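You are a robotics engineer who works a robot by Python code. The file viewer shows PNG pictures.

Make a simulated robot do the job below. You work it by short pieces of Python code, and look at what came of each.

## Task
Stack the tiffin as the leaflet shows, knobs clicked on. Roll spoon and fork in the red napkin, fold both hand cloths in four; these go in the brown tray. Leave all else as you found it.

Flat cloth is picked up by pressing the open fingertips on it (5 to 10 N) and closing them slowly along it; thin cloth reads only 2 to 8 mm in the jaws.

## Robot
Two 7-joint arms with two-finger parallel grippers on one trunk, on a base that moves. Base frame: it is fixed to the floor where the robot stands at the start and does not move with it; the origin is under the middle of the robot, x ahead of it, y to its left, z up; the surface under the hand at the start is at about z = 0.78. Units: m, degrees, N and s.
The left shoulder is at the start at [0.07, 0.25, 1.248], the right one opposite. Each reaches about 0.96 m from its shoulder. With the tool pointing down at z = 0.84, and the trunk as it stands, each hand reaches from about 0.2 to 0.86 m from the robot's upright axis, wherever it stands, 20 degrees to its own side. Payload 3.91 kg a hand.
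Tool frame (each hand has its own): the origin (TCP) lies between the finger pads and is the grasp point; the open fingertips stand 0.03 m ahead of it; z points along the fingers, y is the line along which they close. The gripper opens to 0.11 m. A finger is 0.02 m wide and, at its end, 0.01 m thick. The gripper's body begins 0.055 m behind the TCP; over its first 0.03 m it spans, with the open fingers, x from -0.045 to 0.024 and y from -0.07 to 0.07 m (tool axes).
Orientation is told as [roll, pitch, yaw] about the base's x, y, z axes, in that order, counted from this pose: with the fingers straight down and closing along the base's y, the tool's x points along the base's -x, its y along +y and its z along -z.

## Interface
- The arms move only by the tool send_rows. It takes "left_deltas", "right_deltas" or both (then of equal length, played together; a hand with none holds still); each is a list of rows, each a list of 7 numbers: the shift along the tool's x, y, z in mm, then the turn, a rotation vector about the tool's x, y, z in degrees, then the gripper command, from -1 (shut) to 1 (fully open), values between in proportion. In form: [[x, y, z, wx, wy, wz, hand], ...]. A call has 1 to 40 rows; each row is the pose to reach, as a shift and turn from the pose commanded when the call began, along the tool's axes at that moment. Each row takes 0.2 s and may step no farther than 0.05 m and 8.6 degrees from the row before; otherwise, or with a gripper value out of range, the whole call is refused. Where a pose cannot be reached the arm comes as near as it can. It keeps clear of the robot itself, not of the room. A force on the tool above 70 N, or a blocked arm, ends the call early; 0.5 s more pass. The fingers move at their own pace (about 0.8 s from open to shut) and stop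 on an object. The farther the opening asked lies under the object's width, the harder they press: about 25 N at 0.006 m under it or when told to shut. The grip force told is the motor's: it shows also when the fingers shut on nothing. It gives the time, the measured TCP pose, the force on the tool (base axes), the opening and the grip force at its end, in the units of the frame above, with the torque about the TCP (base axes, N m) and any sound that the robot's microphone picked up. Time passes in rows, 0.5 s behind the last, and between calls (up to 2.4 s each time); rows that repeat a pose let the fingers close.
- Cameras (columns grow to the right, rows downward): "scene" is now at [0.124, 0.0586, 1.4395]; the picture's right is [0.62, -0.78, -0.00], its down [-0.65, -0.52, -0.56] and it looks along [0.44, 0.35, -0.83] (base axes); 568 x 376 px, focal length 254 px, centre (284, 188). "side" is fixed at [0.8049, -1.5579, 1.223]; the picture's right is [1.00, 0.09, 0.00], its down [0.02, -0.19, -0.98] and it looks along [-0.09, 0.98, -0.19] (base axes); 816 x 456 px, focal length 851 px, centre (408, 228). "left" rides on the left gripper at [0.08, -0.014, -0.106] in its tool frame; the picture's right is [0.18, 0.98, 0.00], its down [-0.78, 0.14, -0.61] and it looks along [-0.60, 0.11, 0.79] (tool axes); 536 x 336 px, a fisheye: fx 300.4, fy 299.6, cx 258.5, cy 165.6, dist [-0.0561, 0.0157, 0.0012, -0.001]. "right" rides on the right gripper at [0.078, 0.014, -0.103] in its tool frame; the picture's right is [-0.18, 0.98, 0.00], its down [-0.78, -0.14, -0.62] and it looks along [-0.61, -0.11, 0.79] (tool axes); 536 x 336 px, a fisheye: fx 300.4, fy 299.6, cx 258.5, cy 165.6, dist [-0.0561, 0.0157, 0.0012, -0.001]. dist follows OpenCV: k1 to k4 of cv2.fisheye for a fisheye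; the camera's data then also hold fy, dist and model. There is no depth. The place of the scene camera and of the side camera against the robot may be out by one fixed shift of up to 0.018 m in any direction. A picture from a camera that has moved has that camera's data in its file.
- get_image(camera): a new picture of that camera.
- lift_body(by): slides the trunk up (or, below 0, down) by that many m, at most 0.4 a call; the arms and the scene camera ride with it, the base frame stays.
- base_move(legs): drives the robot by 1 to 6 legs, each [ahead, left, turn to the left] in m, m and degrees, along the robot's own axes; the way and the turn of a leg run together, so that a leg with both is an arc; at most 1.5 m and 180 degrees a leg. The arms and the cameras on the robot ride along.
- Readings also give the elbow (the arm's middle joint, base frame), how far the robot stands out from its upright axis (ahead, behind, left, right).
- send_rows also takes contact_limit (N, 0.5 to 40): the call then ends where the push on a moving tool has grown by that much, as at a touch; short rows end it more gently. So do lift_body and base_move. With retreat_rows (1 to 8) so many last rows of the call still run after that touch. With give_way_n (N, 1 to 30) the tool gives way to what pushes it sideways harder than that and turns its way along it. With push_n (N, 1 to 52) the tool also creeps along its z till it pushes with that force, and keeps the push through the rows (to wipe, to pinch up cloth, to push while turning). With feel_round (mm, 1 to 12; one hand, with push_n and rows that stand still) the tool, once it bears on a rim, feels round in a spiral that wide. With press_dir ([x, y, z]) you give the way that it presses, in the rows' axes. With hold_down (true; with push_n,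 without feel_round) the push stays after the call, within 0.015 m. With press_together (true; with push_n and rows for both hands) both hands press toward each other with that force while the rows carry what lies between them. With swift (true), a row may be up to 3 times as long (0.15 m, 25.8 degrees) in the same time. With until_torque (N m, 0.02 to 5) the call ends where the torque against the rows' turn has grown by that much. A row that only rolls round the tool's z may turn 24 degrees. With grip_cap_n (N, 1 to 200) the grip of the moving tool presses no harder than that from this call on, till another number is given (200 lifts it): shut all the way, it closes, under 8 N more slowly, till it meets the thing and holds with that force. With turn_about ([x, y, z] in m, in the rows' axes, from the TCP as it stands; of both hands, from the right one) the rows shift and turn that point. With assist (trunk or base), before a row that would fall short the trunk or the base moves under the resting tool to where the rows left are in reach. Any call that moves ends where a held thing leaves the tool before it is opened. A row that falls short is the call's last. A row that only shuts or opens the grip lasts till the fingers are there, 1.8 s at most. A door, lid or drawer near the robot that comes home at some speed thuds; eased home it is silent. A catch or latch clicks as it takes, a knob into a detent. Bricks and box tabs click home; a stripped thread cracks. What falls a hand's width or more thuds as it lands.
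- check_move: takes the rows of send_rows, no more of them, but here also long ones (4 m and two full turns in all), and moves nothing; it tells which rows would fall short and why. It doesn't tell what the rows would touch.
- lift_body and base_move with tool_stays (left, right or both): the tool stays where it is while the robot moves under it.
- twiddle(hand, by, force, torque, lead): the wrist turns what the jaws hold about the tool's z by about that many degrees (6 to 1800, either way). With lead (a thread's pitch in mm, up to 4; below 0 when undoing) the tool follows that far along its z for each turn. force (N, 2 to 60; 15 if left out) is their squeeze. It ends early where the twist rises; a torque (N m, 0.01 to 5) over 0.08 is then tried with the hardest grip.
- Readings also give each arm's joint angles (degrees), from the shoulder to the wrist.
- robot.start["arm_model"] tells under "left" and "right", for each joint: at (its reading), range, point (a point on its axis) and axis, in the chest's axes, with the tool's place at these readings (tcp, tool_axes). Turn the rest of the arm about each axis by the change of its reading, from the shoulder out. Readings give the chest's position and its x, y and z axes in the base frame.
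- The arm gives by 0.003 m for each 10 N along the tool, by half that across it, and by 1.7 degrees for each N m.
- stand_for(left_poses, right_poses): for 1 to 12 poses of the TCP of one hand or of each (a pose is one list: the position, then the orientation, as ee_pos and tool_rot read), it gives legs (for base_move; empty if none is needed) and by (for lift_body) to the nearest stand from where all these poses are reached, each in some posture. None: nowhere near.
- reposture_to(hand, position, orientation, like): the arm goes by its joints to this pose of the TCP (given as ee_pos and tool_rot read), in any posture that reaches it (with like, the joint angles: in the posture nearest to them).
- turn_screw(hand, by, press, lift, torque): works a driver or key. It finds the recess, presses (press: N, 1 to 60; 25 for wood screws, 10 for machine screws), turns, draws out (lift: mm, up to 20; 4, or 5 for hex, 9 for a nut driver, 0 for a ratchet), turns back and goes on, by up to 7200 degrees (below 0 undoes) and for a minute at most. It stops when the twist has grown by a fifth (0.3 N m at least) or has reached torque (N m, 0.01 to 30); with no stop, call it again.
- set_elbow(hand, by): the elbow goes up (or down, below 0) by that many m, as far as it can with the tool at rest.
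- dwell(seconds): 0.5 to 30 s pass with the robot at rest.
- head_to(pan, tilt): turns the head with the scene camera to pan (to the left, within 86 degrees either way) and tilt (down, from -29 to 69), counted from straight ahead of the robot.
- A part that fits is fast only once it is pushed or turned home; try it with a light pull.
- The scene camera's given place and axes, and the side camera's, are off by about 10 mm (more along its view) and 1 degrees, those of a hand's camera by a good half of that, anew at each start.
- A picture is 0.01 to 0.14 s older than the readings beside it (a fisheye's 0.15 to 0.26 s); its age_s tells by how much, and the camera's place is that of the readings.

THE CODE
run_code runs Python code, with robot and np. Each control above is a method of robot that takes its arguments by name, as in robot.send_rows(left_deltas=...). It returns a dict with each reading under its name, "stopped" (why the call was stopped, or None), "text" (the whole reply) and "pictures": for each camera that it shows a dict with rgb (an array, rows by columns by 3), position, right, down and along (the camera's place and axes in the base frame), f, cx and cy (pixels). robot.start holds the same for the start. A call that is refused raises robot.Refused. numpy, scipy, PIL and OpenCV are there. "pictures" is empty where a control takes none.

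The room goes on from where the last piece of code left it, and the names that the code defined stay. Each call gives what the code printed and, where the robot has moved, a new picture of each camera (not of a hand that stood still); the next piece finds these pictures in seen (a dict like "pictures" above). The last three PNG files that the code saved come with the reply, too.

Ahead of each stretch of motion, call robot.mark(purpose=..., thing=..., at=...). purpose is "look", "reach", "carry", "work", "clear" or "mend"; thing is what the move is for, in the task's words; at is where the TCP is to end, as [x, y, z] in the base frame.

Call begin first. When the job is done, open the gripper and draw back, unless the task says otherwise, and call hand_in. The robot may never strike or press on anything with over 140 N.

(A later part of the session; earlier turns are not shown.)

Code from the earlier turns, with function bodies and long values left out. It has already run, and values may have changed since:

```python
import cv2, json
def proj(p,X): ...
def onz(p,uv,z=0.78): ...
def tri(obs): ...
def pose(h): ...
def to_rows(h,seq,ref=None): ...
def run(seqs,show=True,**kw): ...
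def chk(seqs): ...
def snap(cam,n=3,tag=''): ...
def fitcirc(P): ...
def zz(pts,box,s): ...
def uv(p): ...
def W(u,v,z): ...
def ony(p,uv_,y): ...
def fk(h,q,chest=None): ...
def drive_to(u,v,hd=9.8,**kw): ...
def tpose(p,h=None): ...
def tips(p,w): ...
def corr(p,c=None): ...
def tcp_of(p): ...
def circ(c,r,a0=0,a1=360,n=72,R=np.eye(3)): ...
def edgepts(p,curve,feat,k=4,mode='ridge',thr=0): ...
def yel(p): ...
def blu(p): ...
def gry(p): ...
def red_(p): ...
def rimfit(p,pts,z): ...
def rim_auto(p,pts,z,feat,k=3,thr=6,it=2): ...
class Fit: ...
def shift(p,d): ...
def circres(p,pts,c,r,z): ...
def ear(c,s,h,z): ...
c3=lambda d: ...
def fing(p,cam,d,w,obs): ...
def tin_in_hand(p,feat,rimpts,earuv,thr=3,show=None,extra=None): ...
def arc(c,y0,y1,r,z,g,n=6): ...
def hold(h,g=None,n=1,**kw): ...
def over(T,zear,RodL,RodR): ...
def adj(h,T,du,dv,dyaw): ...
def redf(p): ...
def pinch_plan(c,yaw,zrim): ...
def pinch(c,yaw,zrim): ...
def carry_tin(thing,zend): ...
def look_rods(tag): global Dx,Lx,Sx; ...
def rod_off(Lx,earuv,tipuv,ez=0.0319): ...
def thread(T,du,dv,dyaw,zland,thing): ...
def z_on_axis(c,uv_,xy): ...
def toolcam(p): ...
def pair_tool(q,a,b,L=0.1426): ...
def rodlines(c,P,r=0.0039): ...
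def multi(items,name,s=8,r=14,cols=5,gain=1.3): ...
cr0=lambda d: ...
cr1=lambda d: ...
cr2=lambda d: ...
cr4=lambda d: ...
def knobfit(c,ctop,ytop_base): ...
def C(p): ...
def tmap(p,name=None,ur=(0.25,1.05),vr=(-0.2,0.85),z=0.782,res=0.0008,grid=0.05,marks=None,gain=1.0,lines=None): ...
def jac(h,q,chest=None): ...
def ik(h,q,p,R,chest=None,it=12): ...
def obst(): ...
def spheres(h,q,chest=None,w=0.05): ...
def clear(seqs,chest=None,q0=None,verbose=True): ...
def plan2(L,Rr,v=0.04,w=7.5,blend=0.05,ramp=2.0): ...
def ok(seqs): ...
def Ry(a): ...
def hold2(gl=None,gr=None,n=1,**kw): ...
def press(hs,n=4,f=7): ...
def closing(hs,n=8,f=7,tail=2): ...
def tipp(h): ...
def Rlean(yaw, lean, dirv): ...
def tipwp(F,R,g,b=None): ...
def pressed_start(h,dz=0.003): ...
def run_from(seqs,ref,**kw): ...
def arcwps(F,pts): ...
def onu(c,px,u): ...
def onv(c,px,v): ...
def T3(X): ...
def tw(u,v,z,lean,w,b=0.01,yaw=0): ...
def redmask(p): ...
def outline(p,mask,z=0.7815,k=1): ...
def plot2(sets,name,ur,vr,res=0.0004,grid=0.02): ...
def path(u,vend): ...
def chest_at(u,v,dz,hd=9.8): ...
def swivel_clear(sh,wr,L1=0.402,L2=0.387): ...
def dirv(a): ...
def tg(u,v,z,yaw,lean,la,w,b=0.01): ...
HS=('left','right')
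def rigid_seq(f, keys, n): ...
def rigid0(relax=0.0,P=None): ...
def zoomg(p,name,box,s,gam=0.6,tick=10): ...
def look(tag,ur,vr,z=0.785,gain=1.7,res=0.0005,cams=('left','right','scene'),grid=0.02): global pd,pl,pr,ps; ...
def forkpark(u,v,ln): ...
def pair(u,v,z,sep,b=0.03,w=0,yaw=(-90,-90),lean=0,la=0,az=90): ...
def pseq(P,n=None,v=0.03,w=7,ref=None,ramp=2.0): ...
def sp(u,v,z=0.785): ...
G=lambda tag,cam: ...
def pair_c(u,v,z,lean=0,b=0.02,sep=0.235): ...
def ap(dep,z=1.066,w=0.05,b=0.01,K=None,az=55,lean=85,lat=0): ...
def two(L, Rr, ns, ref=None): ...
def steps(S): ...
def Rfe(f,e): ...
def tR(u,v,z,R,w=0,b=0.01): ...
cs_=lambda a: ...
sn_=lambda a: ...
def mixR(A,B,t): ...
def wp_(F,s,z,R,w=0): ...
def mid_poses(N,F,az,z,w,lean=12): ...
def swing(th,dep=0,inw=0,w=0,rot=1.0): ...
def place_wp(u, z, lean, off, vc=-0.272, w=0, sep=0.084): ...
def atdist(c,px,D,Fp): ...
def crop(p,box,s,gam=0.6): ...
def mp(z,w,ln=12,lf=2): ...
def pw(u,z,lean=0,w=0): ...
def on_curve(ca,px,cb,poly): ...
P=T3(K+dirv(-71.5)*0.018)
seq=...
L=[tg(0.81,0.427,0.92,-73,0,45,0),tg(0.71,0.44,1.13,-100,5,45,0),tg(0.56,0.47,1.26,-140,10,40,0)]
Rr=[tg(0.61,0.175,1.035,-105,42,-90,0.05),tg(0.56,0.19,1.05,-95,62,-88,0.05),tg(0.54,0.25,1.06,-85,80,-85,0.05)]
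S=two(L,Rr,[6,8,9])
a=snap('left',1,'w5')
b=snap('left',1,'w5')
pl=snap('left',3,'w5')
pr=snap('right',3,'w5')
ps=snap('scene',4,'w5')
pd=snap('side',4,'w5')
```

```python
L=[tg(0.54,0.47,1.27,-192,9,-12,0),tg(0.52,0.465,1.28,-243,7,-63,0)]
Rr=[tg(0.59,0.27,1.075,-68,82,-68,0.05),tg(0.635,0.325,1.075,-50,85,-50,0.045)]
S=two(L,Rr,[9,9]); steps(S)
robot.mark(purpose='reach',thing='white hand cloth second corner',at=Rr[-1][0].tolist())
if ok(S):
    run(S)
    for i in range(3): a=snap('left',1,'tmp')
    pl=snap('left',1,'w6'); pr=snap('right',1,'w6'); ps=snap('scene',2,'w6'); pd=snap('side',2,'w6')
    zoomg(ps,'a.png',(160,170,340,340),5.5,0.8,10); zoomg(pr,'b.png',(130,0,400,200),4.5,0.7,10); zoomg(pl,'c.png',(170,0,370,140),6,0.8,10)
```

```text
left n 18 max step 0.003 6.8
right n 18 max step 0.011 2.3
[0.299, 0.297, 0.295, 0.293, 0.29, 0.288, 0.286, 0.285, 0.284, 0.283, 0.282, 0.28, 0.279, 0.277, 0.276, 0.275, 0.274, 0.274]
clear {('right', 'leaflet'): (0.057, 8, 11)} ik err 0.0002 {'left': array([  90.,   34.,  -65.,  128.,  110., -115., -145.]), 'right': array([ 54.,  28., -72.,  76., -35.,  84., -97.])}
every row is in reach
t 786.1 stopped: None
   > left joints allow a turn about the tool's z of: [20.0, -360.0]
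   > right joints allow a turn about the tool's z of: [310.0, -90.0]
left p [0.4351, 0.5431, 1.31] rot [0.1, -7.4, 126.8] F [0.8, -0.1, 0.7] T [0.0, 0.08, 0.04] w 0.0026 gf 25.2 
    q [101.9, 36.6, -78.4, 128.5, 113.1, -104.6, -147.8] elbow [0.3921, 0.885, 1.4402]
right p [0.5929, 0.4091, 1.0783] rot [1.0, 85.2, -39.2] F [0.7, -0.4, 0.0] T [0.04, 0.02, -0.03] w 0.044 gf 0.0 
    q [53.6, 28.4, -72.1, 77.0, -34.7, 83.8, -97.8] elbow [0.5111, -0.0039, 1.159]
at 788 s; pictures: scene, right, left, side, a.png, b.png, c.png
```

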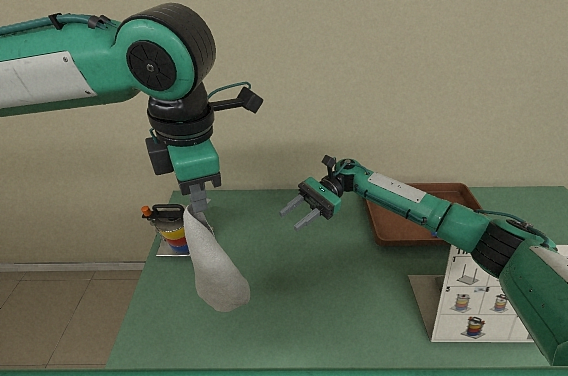

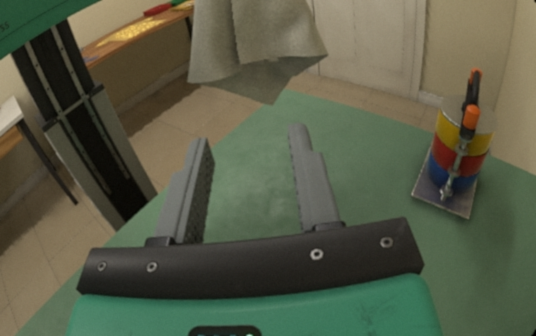

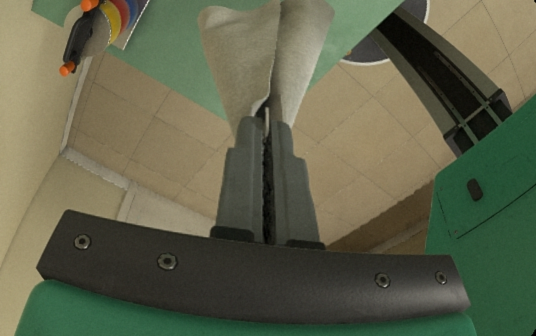

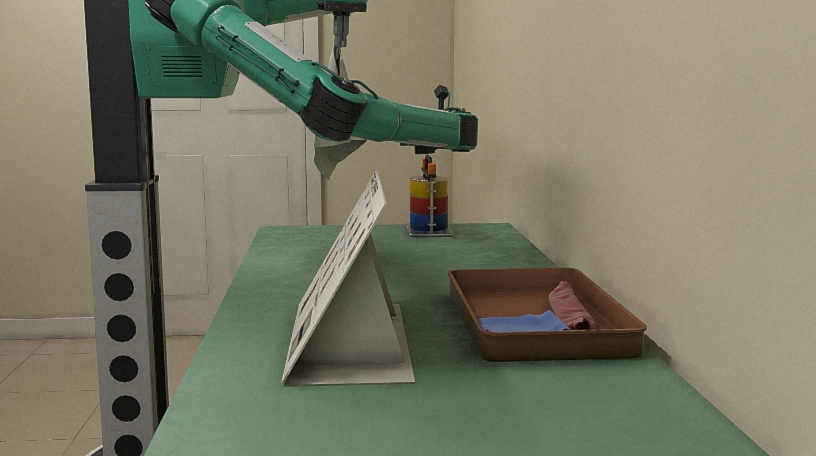

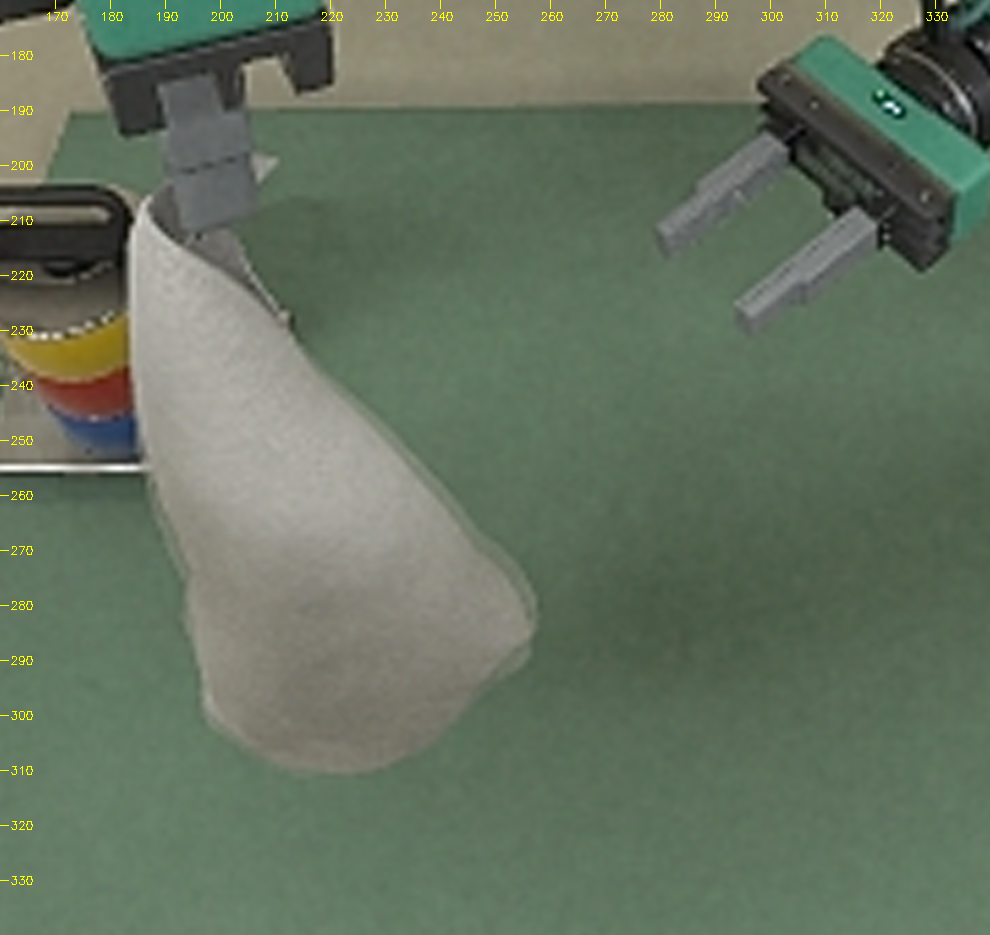

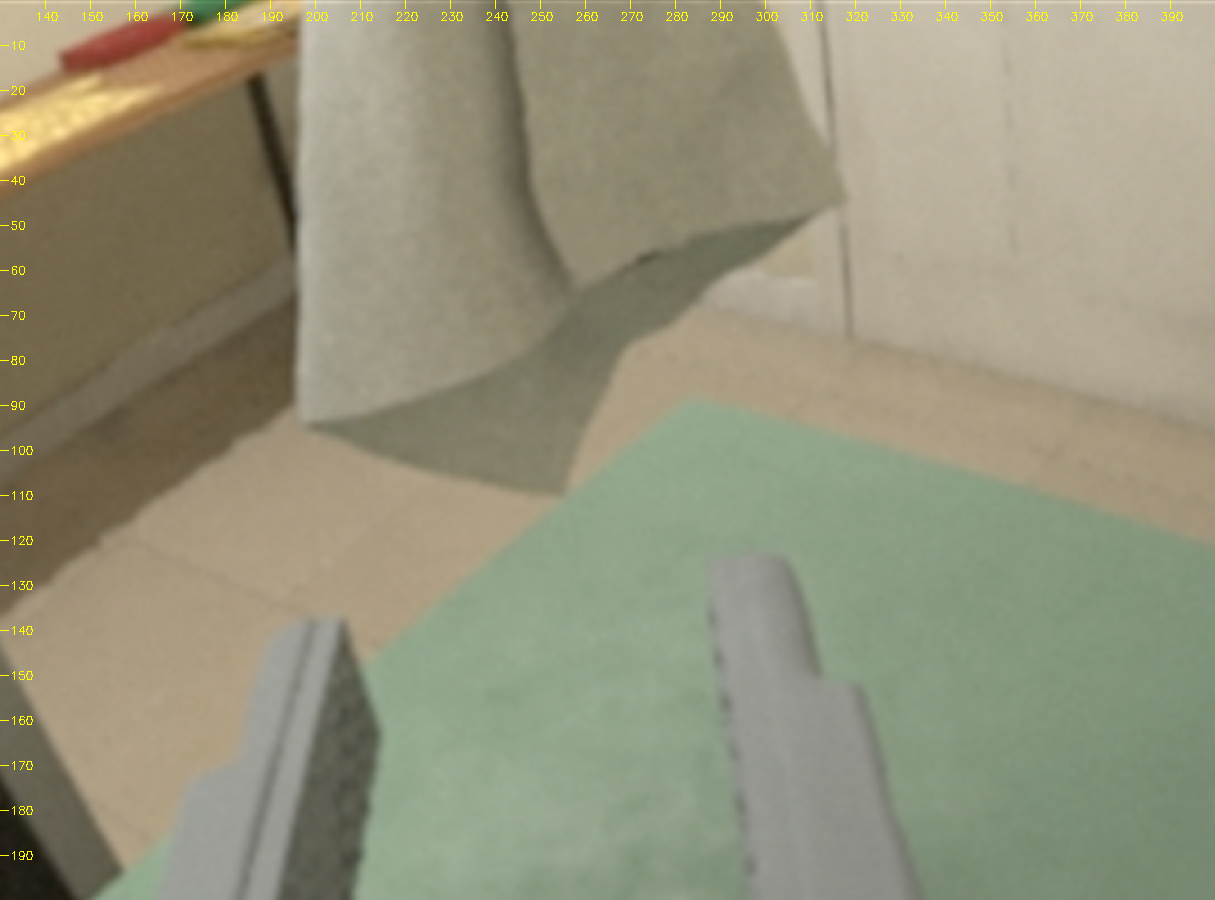

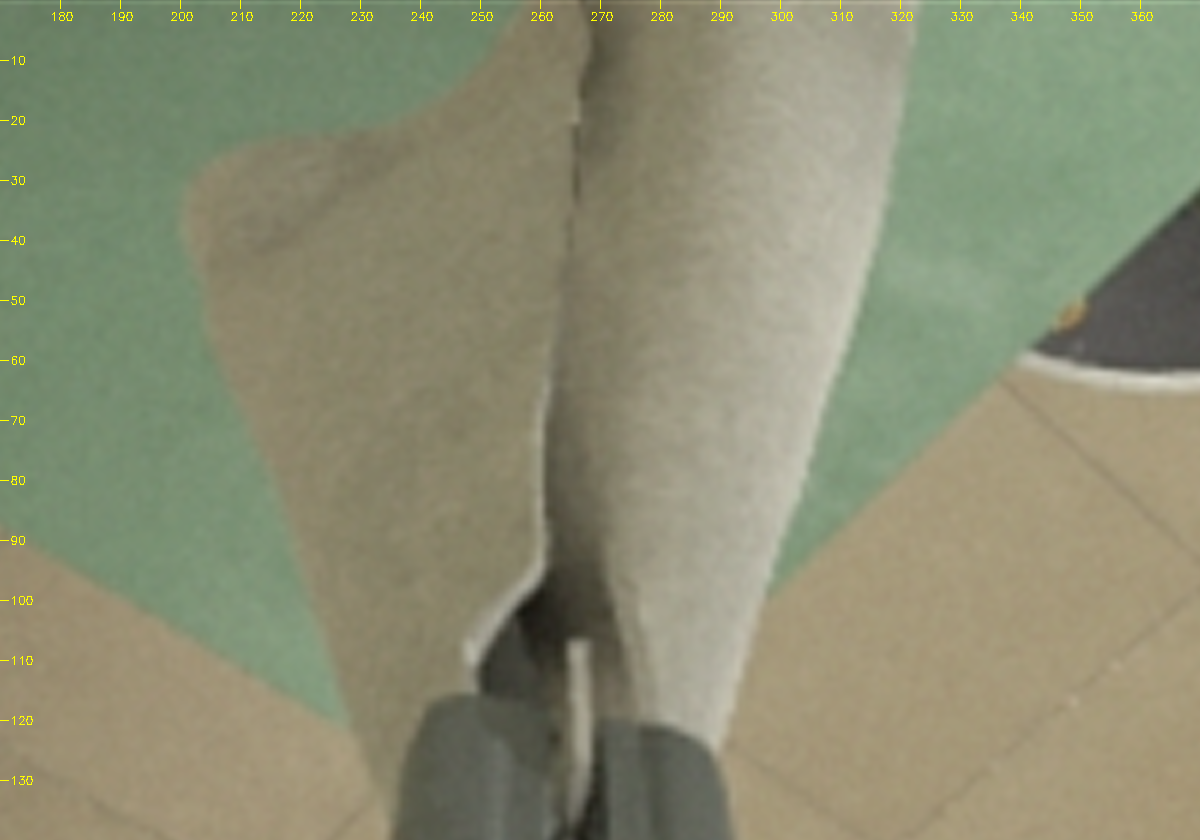

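```python
prev=snap('right',1,'tmp')
for i in range(12):
    cur=snap('right',1,'tmp'); d=np.abs(cv2.GaussianBlur(cur['rgb'][:110,180:330].astype(np.float32)-prev['rgb'][:110,180:330],(0,0),1.5)).mean(); prev=cur; print(round(float(d),2),end=' ')
    if d<0.8: break
pl=snap('left',3,'w7'); pr=snap('right',4,'w7'); ps=snap('scene',4,'w7'); pd=snap('side',3,'w7')
zoomg(ps,'a.png',(170,190,280,320),7,0.9,10); zoomg(pr,'b.png',(180,0,340,120),7.5,0.9,10); zoomg(pl,'c.png',(185,0,345,130),7.5,0.9,10)
```

```text
2.71 0.44
at 788 s; pictures: a.png, b.png, c.png
```

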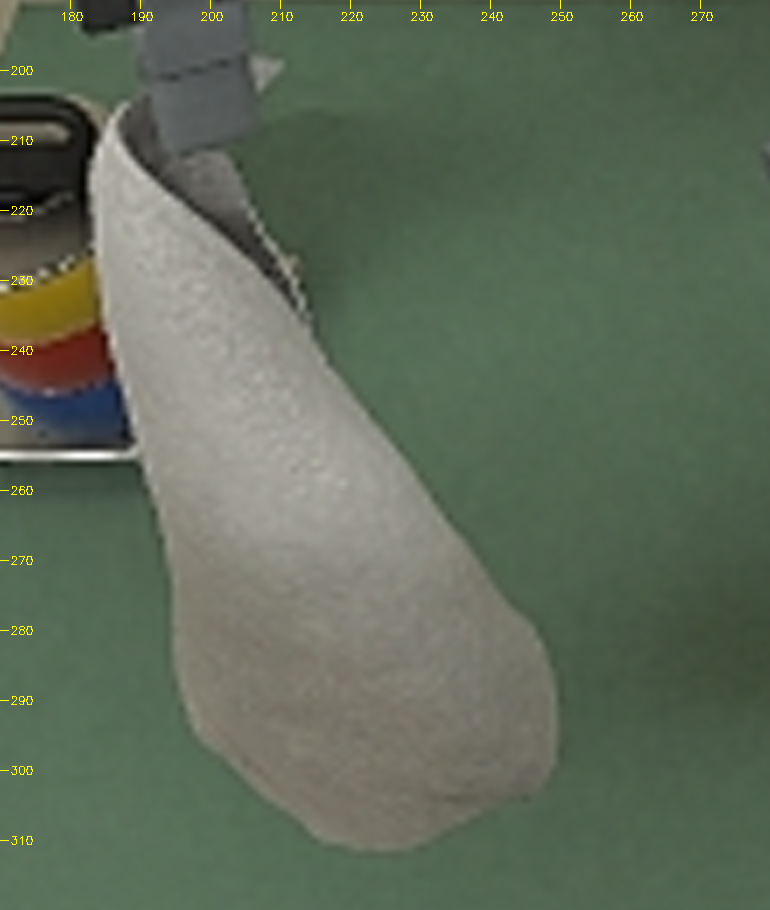

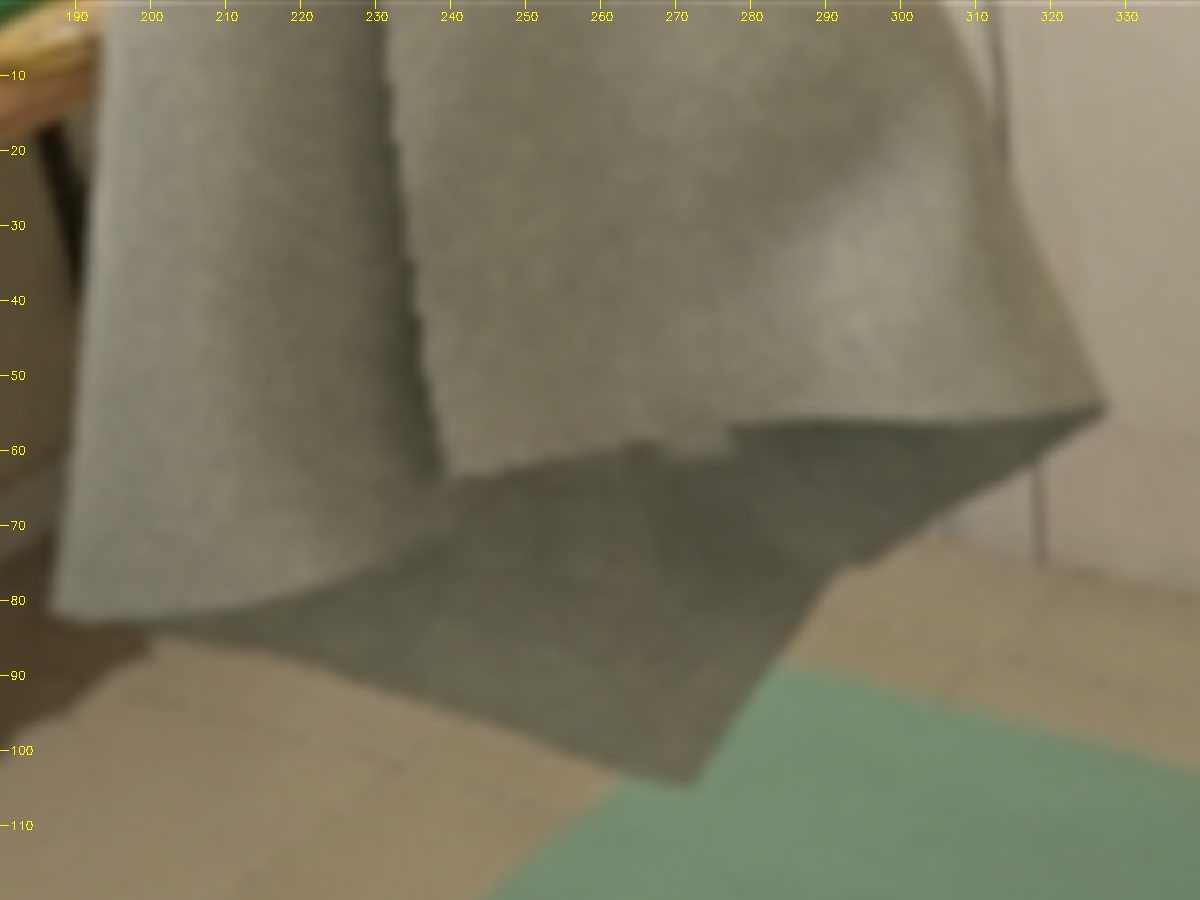

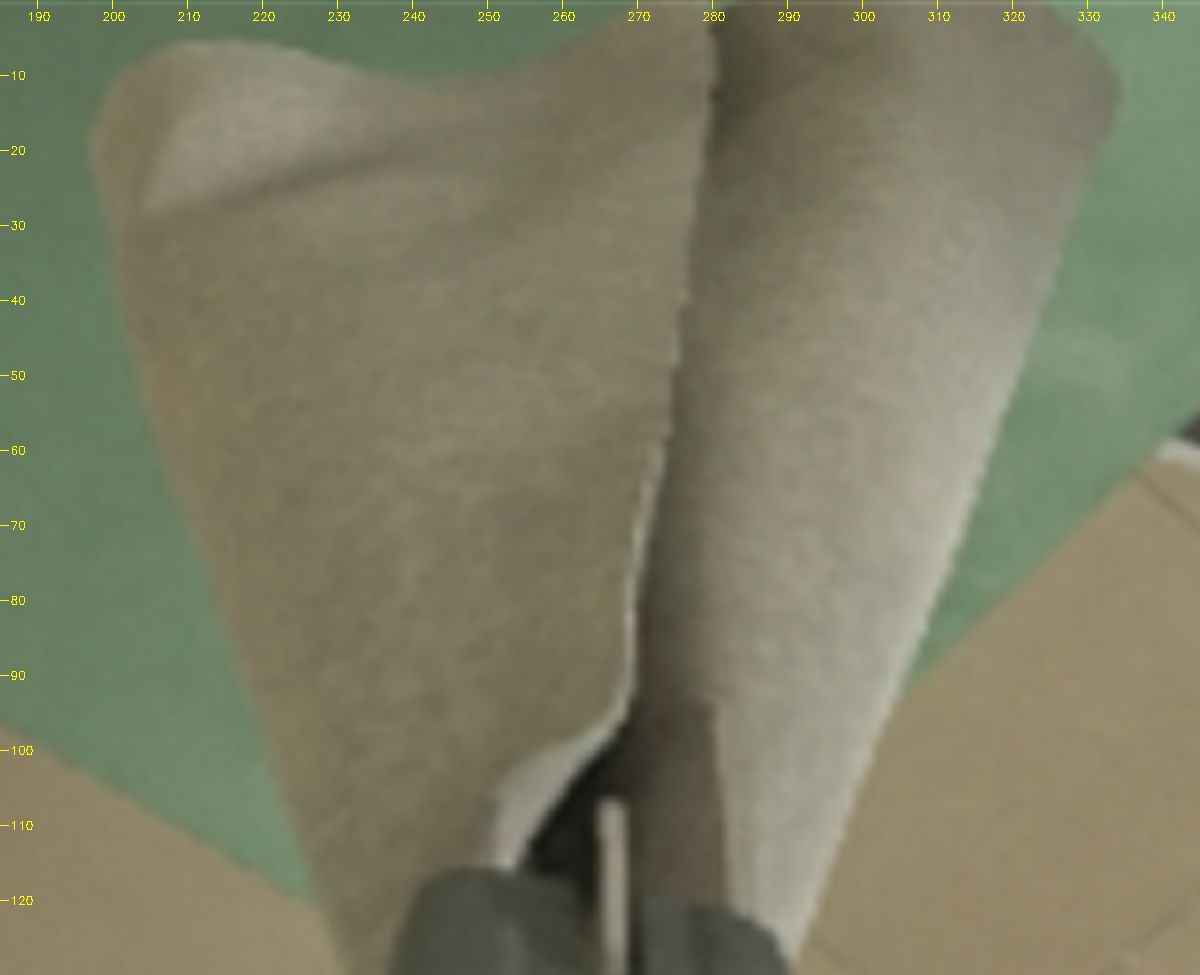

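```python
L=[tg(0.56,0.45,1.285,-243,28,117,0),tg(0.60,0.43,1.285,-243,68,117,0)]
Rr=[tg(0.66,0.27,1.075,-58,85,-58,0.045),tg(0.675,0.235,1.075,-66,85,-66,0.045)]
S=two(L,Rr,[6,7]); steps(S); print(ok(S))
```

```text
left n 13 max step 0.007 7.1
right n 13 max step 0.014 1.6
[0.274, 0.278, 0.284, 0.288, 0.292, 0.294, 0.295, 0.297, 0.297, 0.298, 0.297, 0.297, 0.296]
clear {('right', 'leaflet'): (0.056, 12, 10)} ik err 0.0002 {'left': array([  68.,   70.,  -66.,  141.,   75.,  -31., -167.]), 'right': array([ 50.,  40., -67.,  80., -31.,  78., -99.])}
every row is in reach
True
at 788 s; pictures: scene, side
```

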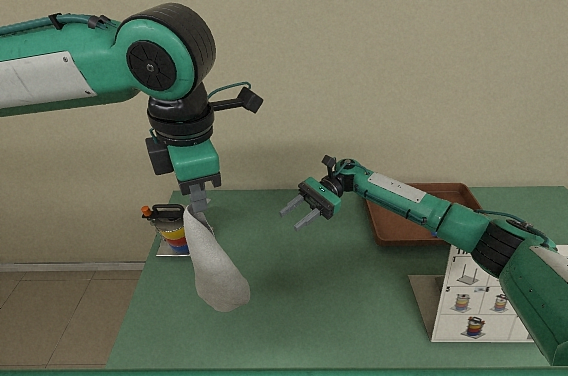

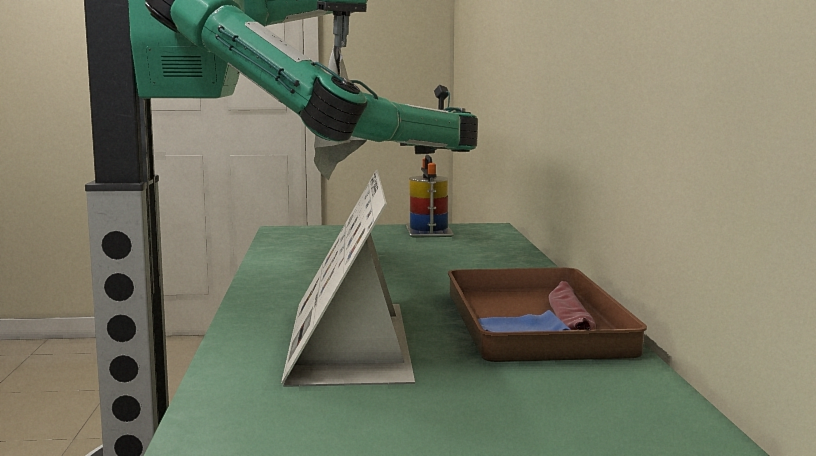

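```python
L=[tg(0.565,0.45,1.285,-240,28,120,0),tg(0.615,0.43,1.285,-235,68,125,0)]
Rr=[tg(0.67,0.275,1.075,-56,85,-56,0.045),tg(0.70,0.245,1.075,-62,85,-62,0.045)]
S=two(L,Rr,[6,8]); steps(S)
def settle(cam='right',box=(0,130,150,380),n=15):
    prev=snap(cam,1,'tmp')
    for i in range(n):
        cur=snap(cam,1,'tmp'); d=np.abs(cv2.GaussianBlur(cur['rgb'][box[0]:box[1],box[2]:box[3]].astype(np.float32)-prev['rgb'][box[0]:box[1],box[2]:box[3]],(0,0),1.5)).mean(); prev=cur
        if d<0.7: break
    print('settled',i,round(float(d),2))
robot.mark(purpose='work',thing='white hand cloth',at=L[-1][0].tolist())
if ok(S):
    run(S); settle()
    pl=snap('left',2,'w8'); pr=snap('right',3,'w8'); ps=snap('scene',4,'w8'); pd=snap('side',3,'w8')
    zoomg(ps,'a.png',(180,130,350,290),6,0.8,10); zoomg(pr,'b.png',(130,0,400,200),4.5,0.8,10); zoomg(pl,'c.png',(100,0,420,250),3.5,0.8,10)
```

```text
left n 14 max step 0.008 7.2
right n 14 max step 0.013 1.2
[0.274, 0.278, 0.283, 0.287, 0.291, 0.293, 0.294, 0.295, 0.295, 0.295, 0.295, 0.294, 0.293, 0.292]
clear {('right', 'leaflet'): (0.065, 13, 9)} ik err 0.0002 {'left': array([  68.,   67.,  -66.,  143.,   57.,  -36., -147.]), 'right': array([  53.,   34.,  -68.,   71.,  -32.,   84., -100.])}
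every row is in reach
t 792.4 stopped: None
   > left joints allow a turn about the tool's z of: [100.0, -360.0]
   > right joints allow a turn about the tool's z of: [310.0, -80.0]
left p [0.5133, 0.5485, 1.2969] rot [0.6, 68.2, 135.3] F [0.2, 0.1, 0.8] T [0.08, 0.08, -0.02] w 0.0026 gf 25.4 
    q [67.6, 66.9, -65.2, 143.1, 57.0, -36.3, -146.7] elbow [0.2089, 0.994, 1.3102]
right p [0.6668, 0.3375, 1.0768] rot [-2.7, 85.0, -54.5] F [0.4, 0.0, 0.1] T [0.02, 0.01, 0.0] w 0.044 gf 0.0 
    q [53.0, 34.4, -67.6, 70.6, -32.5, 85.0, -99.6] elbow [0.5, -0.044, 1.17]
settled 13 0.58
at 796 s; pictures: scene, right, left, side, a.png, b.png, c.png
```

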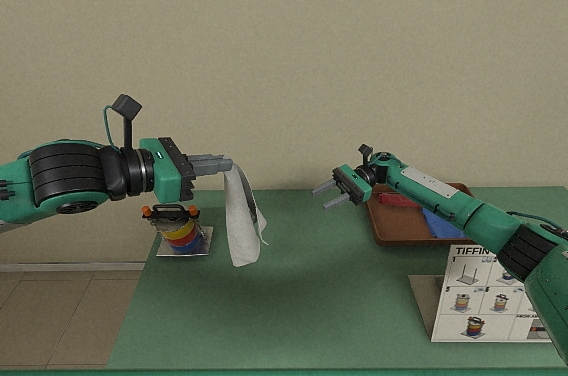

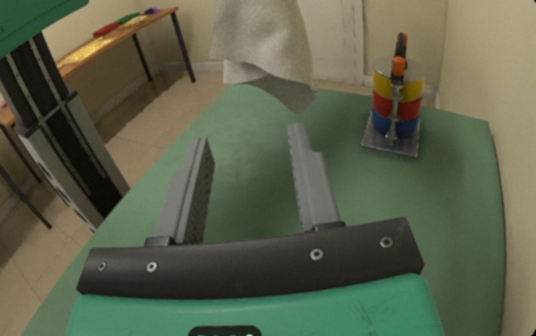

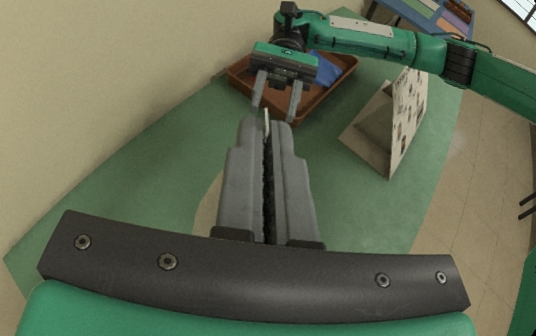

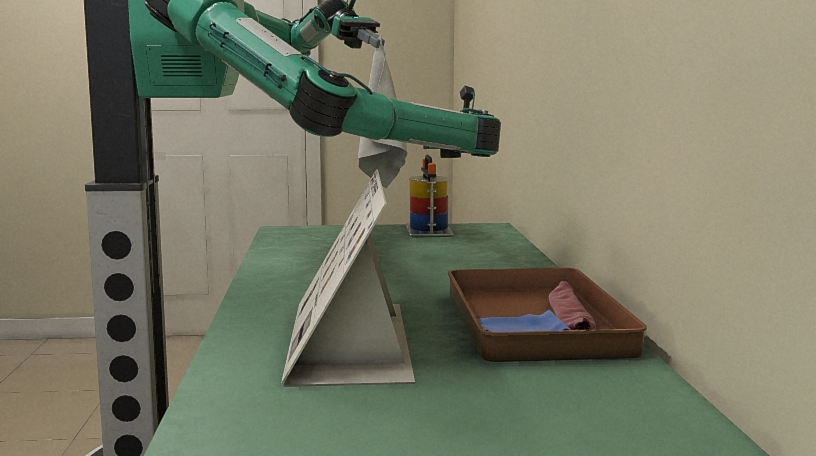

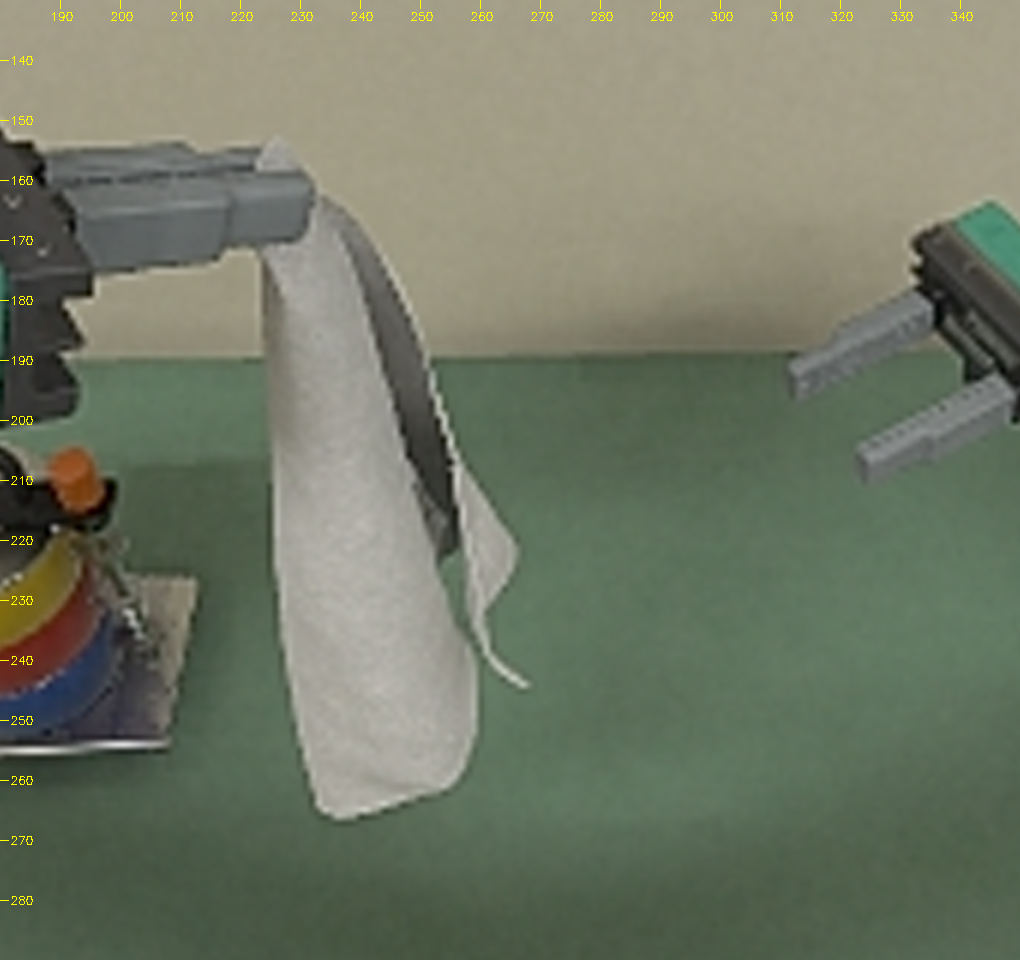

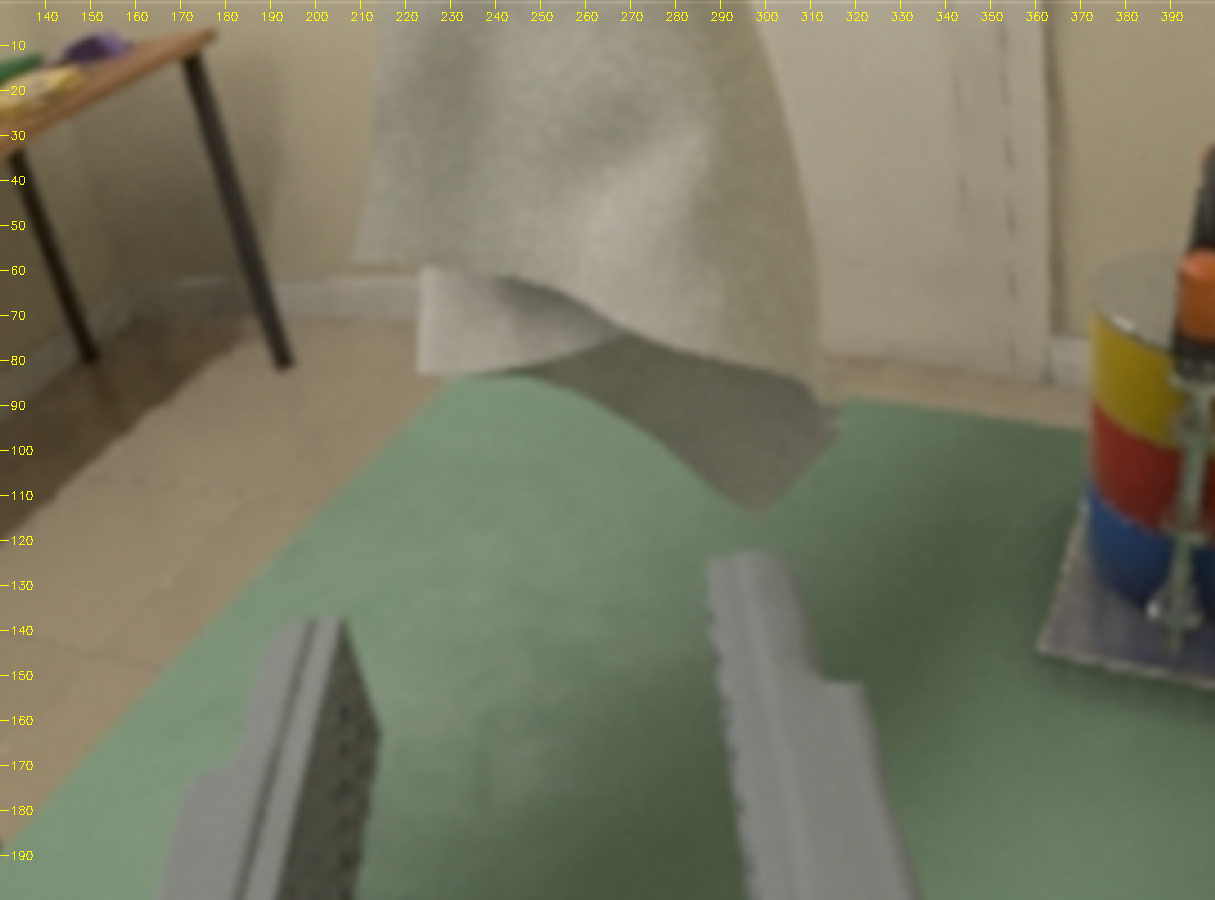

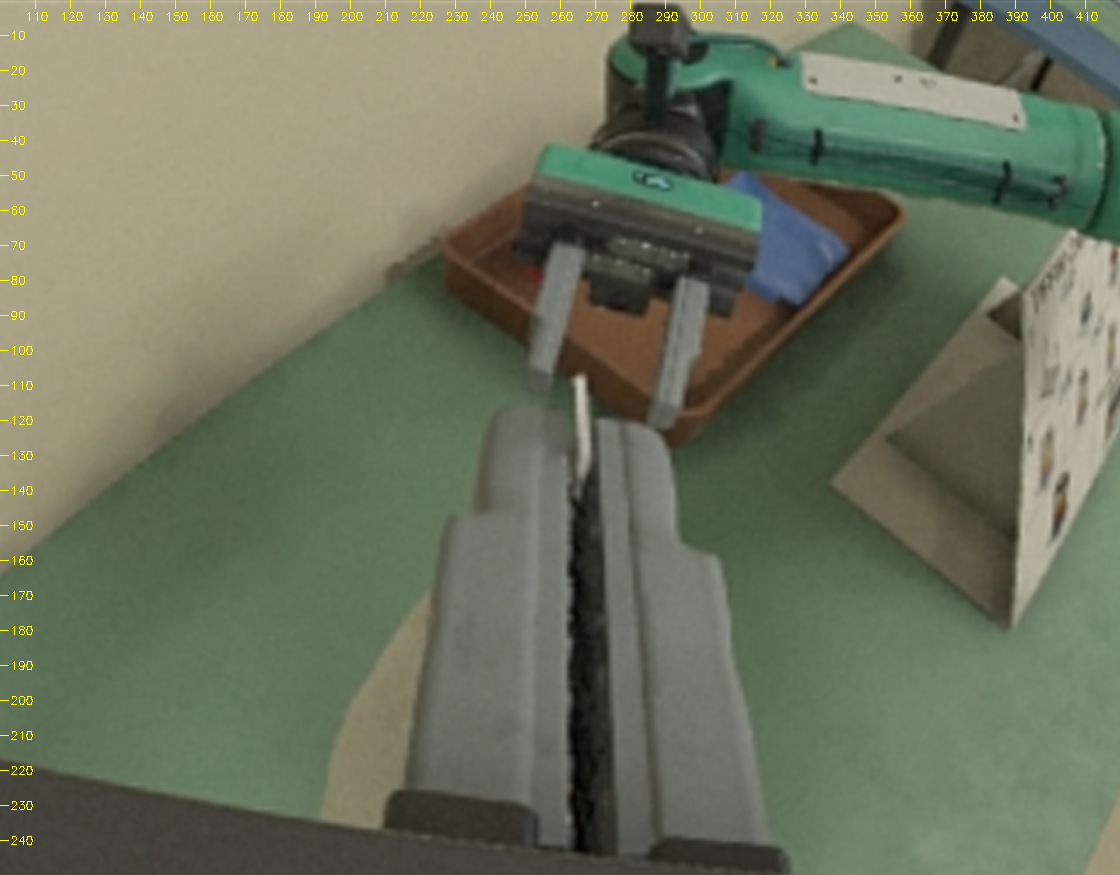

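```python
cs,cr=C(ps),C(pr)
Kt,e=tri([(cs,(268,244.5)),(cr,(209,58))]); print('tip',T3(Kt),e,np.linalg.norm(Kt-tipp('left')),T3(tipp('left')))
for px in [(264,242),(261,239),(259.5,233),(266,222)]: print(px,T3(onz(cs,px,Kt[2])),np.round(proj(cr,onz(cs,px,Kt[2]))))
def sweep(eend,lean,u=0.64,v=0.40):
    return [tg(0.62,0.44,1.285,-185,40,175,0),tg(0.60,0.44,1.285,-110,14,200,0),tg(0.59,0.43,1.285,-35,0,0,0),tg(0.60,0.42,1.285,(eend-35)/2+5,18,60,0),tg(u,v,1.285,eend,lean,eend,0)]
for eend,lean in [(80,55),(90,55),(100,60),(110,60)]:
    S=two(sweep(eend,lean),None,[8,10,10,9,10]); print(eend,lean); clear(S)
```

```text
tip [0.5758 0.373  1.0651] [array([-0.5, -0.5]), array([-1.2,  1. ])] 0.23135361342733846 [0.6151 0.4303 1.2858]
(264, 242) [0.5811 0.3814 1.0651] [216.  56.]
(261, 239) [0.5892 0.3888 1.0651] [225.  53.]
(259.5, 233) [0.6059 0.3933 1.0651] [240.  51.]
(266, 222) [0.6378 0.3789 1.0651] [260.  57.]
80 55
clear {} ik err 0.0159 {'left': array([ 70.,  48., -57., 113., 119., -68., 139.])}
90 55
clear {} ik err 0.0159 {'left': array([ 70.,  51., -58., 118., 111., -61., 151.])}
100 60
clear {} ik err 0.0159 {'left': array([ 67.,  55., -58., 124., 103., -50., 161.])}
110 60
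clear {} ik err 0.0159 {'left': array([ 122.,   56., -122.,  130.,  108.,  -16.,  172.])}
at 796 s; pictures: none, as the robot has not moved
```

```python
L=[tg(0.65,0.435,1.285,-185,36,165,0),tg(0.64,0.43,1.285,-112,12,180,0),tg(0.63,0.42,1.285,-38,4,90,0),tg(0.64,0.41,1.285,36,24,80,0),tg(0.665,0.40,1.285,95,62,95,0)]
Rr=[tg(0.67,0.235,1.077,-74,85,-74,0.045),tg(0.62,0.235,1.08,-94,85,-94,0.045),tg(0.57,0.255,1.08,-116,85,-116,0.045),tg(0.54,0.29,1.08,-136,85,-136,0.04),tg(0.53,0.325,1.08,-148,85,-148,0.04)]
S=two(L,Rr,[9,11,11,11,11]); steps(S); print(ok(S))
for i in (8,20,31,42,52):
    _,Q=clear({h:S[h][:i+1] for h in HS},verbose=False); print(i,np.round(Q['left']),np.round(Q['right']))
```

```text
left n 53 max step 0.006 8.2
right n 53 max step 0.007 2.1
[0.293, 0.292, 0.291, 0.291, 0.29, 0.29, 0.29, 0.289, 0.289, 0.289, 0.289, 0.289, 0.288, 0.288, 0.287, 0.287, 0.286, 0.285, 0.285, 0.284, 0.283, 0.282, 0.281, 0.279, 0.278, 0.276, 0.275, 0.274, 0.272, 0.271, 0.27, 0.269, 0.267, 0.266, 0.265, 0.263, 0.262, 0.261, 0.26, 0.259, 0.258, 0.257, 0.257, 0.256, 0.256, 0.256, 0.256, 0.256, 0.256, 0.256, 0.256, 0.257, 0.257]
clear {('right', 'leaflet'): (0.041, 15, 12)} ik err 0.0002 {'left': array([ 55.,  46., -42., 117., 104., -62., 153.]), 'right': array([  -5.,   33.,  -57.,  136.,  -49.,  -39., -122.])}
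every row is in reach
True
8 [  85.   41.  -67.  134.   64.  -96. -102.] [ 47.  43. -65.  85. -32.  69. -98.]
20 [  84.   29.  -61.  118.   85. -115.  -24.] [  32.   57.  -61.  110.  -30.   36. -100.]
31 [  82.   29.  -59.  112.   96. -112.   52.] [  12.   58.  -54.  129.  -30.    1. -109.]
42 [ 75.  37. -53. 112. 101. -95. 119.] [  -1.   44.  -55.  137.  -40.  -27. -117.]
52 [ 55.  46. -42. 117. 104. -62. 153.] [  -5.   33.  -57.  136.  -49.  -39. -122.]
at 796 s; pictures: scene, side
```

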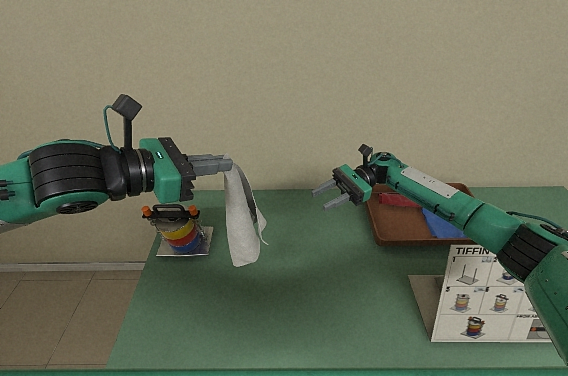

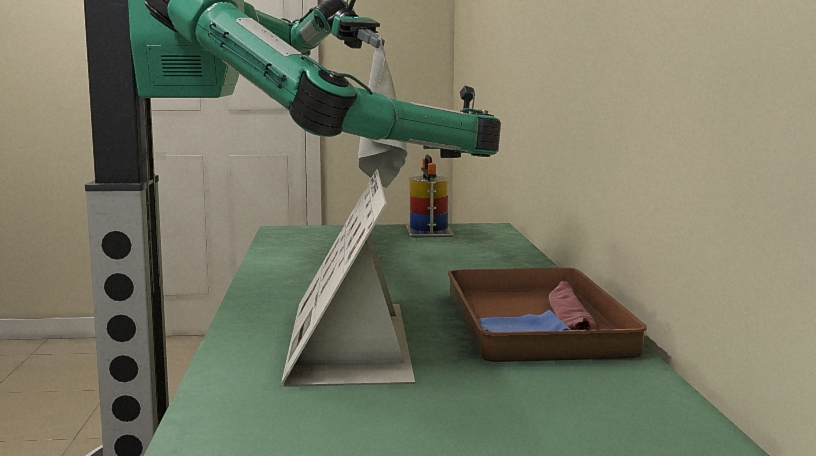

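```python
Rr=[tg(0.665,0.25,1.105,-72,85,-72,0.045),tg(0.61,0.255,1.115,-94,85,-94,0.045),tg(0.565,0.27,1.105,-116,85,-116,0.045),tg(0.54,0.295,1.09,-136,85,-136,0.04),tg(0.53,0.325,1.082,-148,85,-148,0.04)]
S=two(L,Rr,[9,11,11,11,11]); steps(S)
robot.mark(purpose='reach',thing='white hand cloth second corner',at=Rr[-1][0].tolist())
if ok(S):
    run(S); settle(n=25)
    pl=snap('left',2,'w9'); pr=snap('right',3,'w9'); ps=snap('scene',4,'w9'); pd=snap('side',3,'w9')
    zoomg(ps,'a.png',(190,130,360,300),6,0.8,10); zoomg(pr,'b.png',(130,0,400,200),4.5,0.8,10); zoomg(pd,'c.png',(320,20,450,200),5,0.8,10)
```

```text
left n 53 max step 0.006 8.2
right n 53 max step 0.007 2.3
[0.292, 0.288, 0.282, 0.277, 0.273, 0.268, 0.265, 0.262, 0.26, 0.258, 0.256, 0.255, 0.253, 0.252, 0.251, 0.249, 0.248, 0.247, 0.247, 0.246, 0.245, 0.245, 0.244, 0.244, 0.244, 0.243, 0.243, 0.243, 0.243, 0.243, 0.243, 0.243, 0.244, 0.244, 0.244, 0.245, 0.245, 0.246, 0.246, 0.247, 0.247, 0.248, 0.248, 0.249, 0.249, 0.25, 0.251, 0.252, 0.252, 0.253, 0.254, 0.255, 0.255]
clear {('right', 'leaflet'): (0.064, 0, 9)} ik err 0.0002 {'left': array([ 55.,  46., -42., 117., 104., -62., 153.]), 'right': array([   5.,   37.,  -68.,  136.,  -52.,  -47., -113.])}
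every row is in reach
t 802.5 stopped: None
   > left joints allow a turn about the tool's z of: [190.0, -160.0]
   > right joints allow a turn about the tool's z of: [360.0, -110.0]
t 809.1 stopped: None
   > left joints allow a turn about the tool's z of: [320.0, -60.0]
   > right joints allow a turn about the tool's z of: [260.0, -110.0]
left p [0.5802, 0.532, 1.2989] rot [-0.6, 61.9, 104.2] F [0.4, 0.1, 0.8] T [0.12, 0.03, -0.06] w 0.0022 gf 25.6 
    q [80.4, 55.8, -74.7, 117.6, 119.5, -43.5, 144.4] elbow [0.29, 0.966, 1.3328]
right p [0.4452, 0.3915, 1.0846] rot [1.1, 85.3, -137.4] F [0.4, -0.2, 0.3] T [0.01, 0.01, 0.01] w 0.0412 gf 0.1 
    q [2.2, 36.0, -65.2, 136.5, -52.4, -44.9, -114.3] elbow [0.2503, -0.0959, 1.0339]
settled 9 0.46
at 810 s; pictures: scene, right, left, side, a.png, b.png, c.png
```

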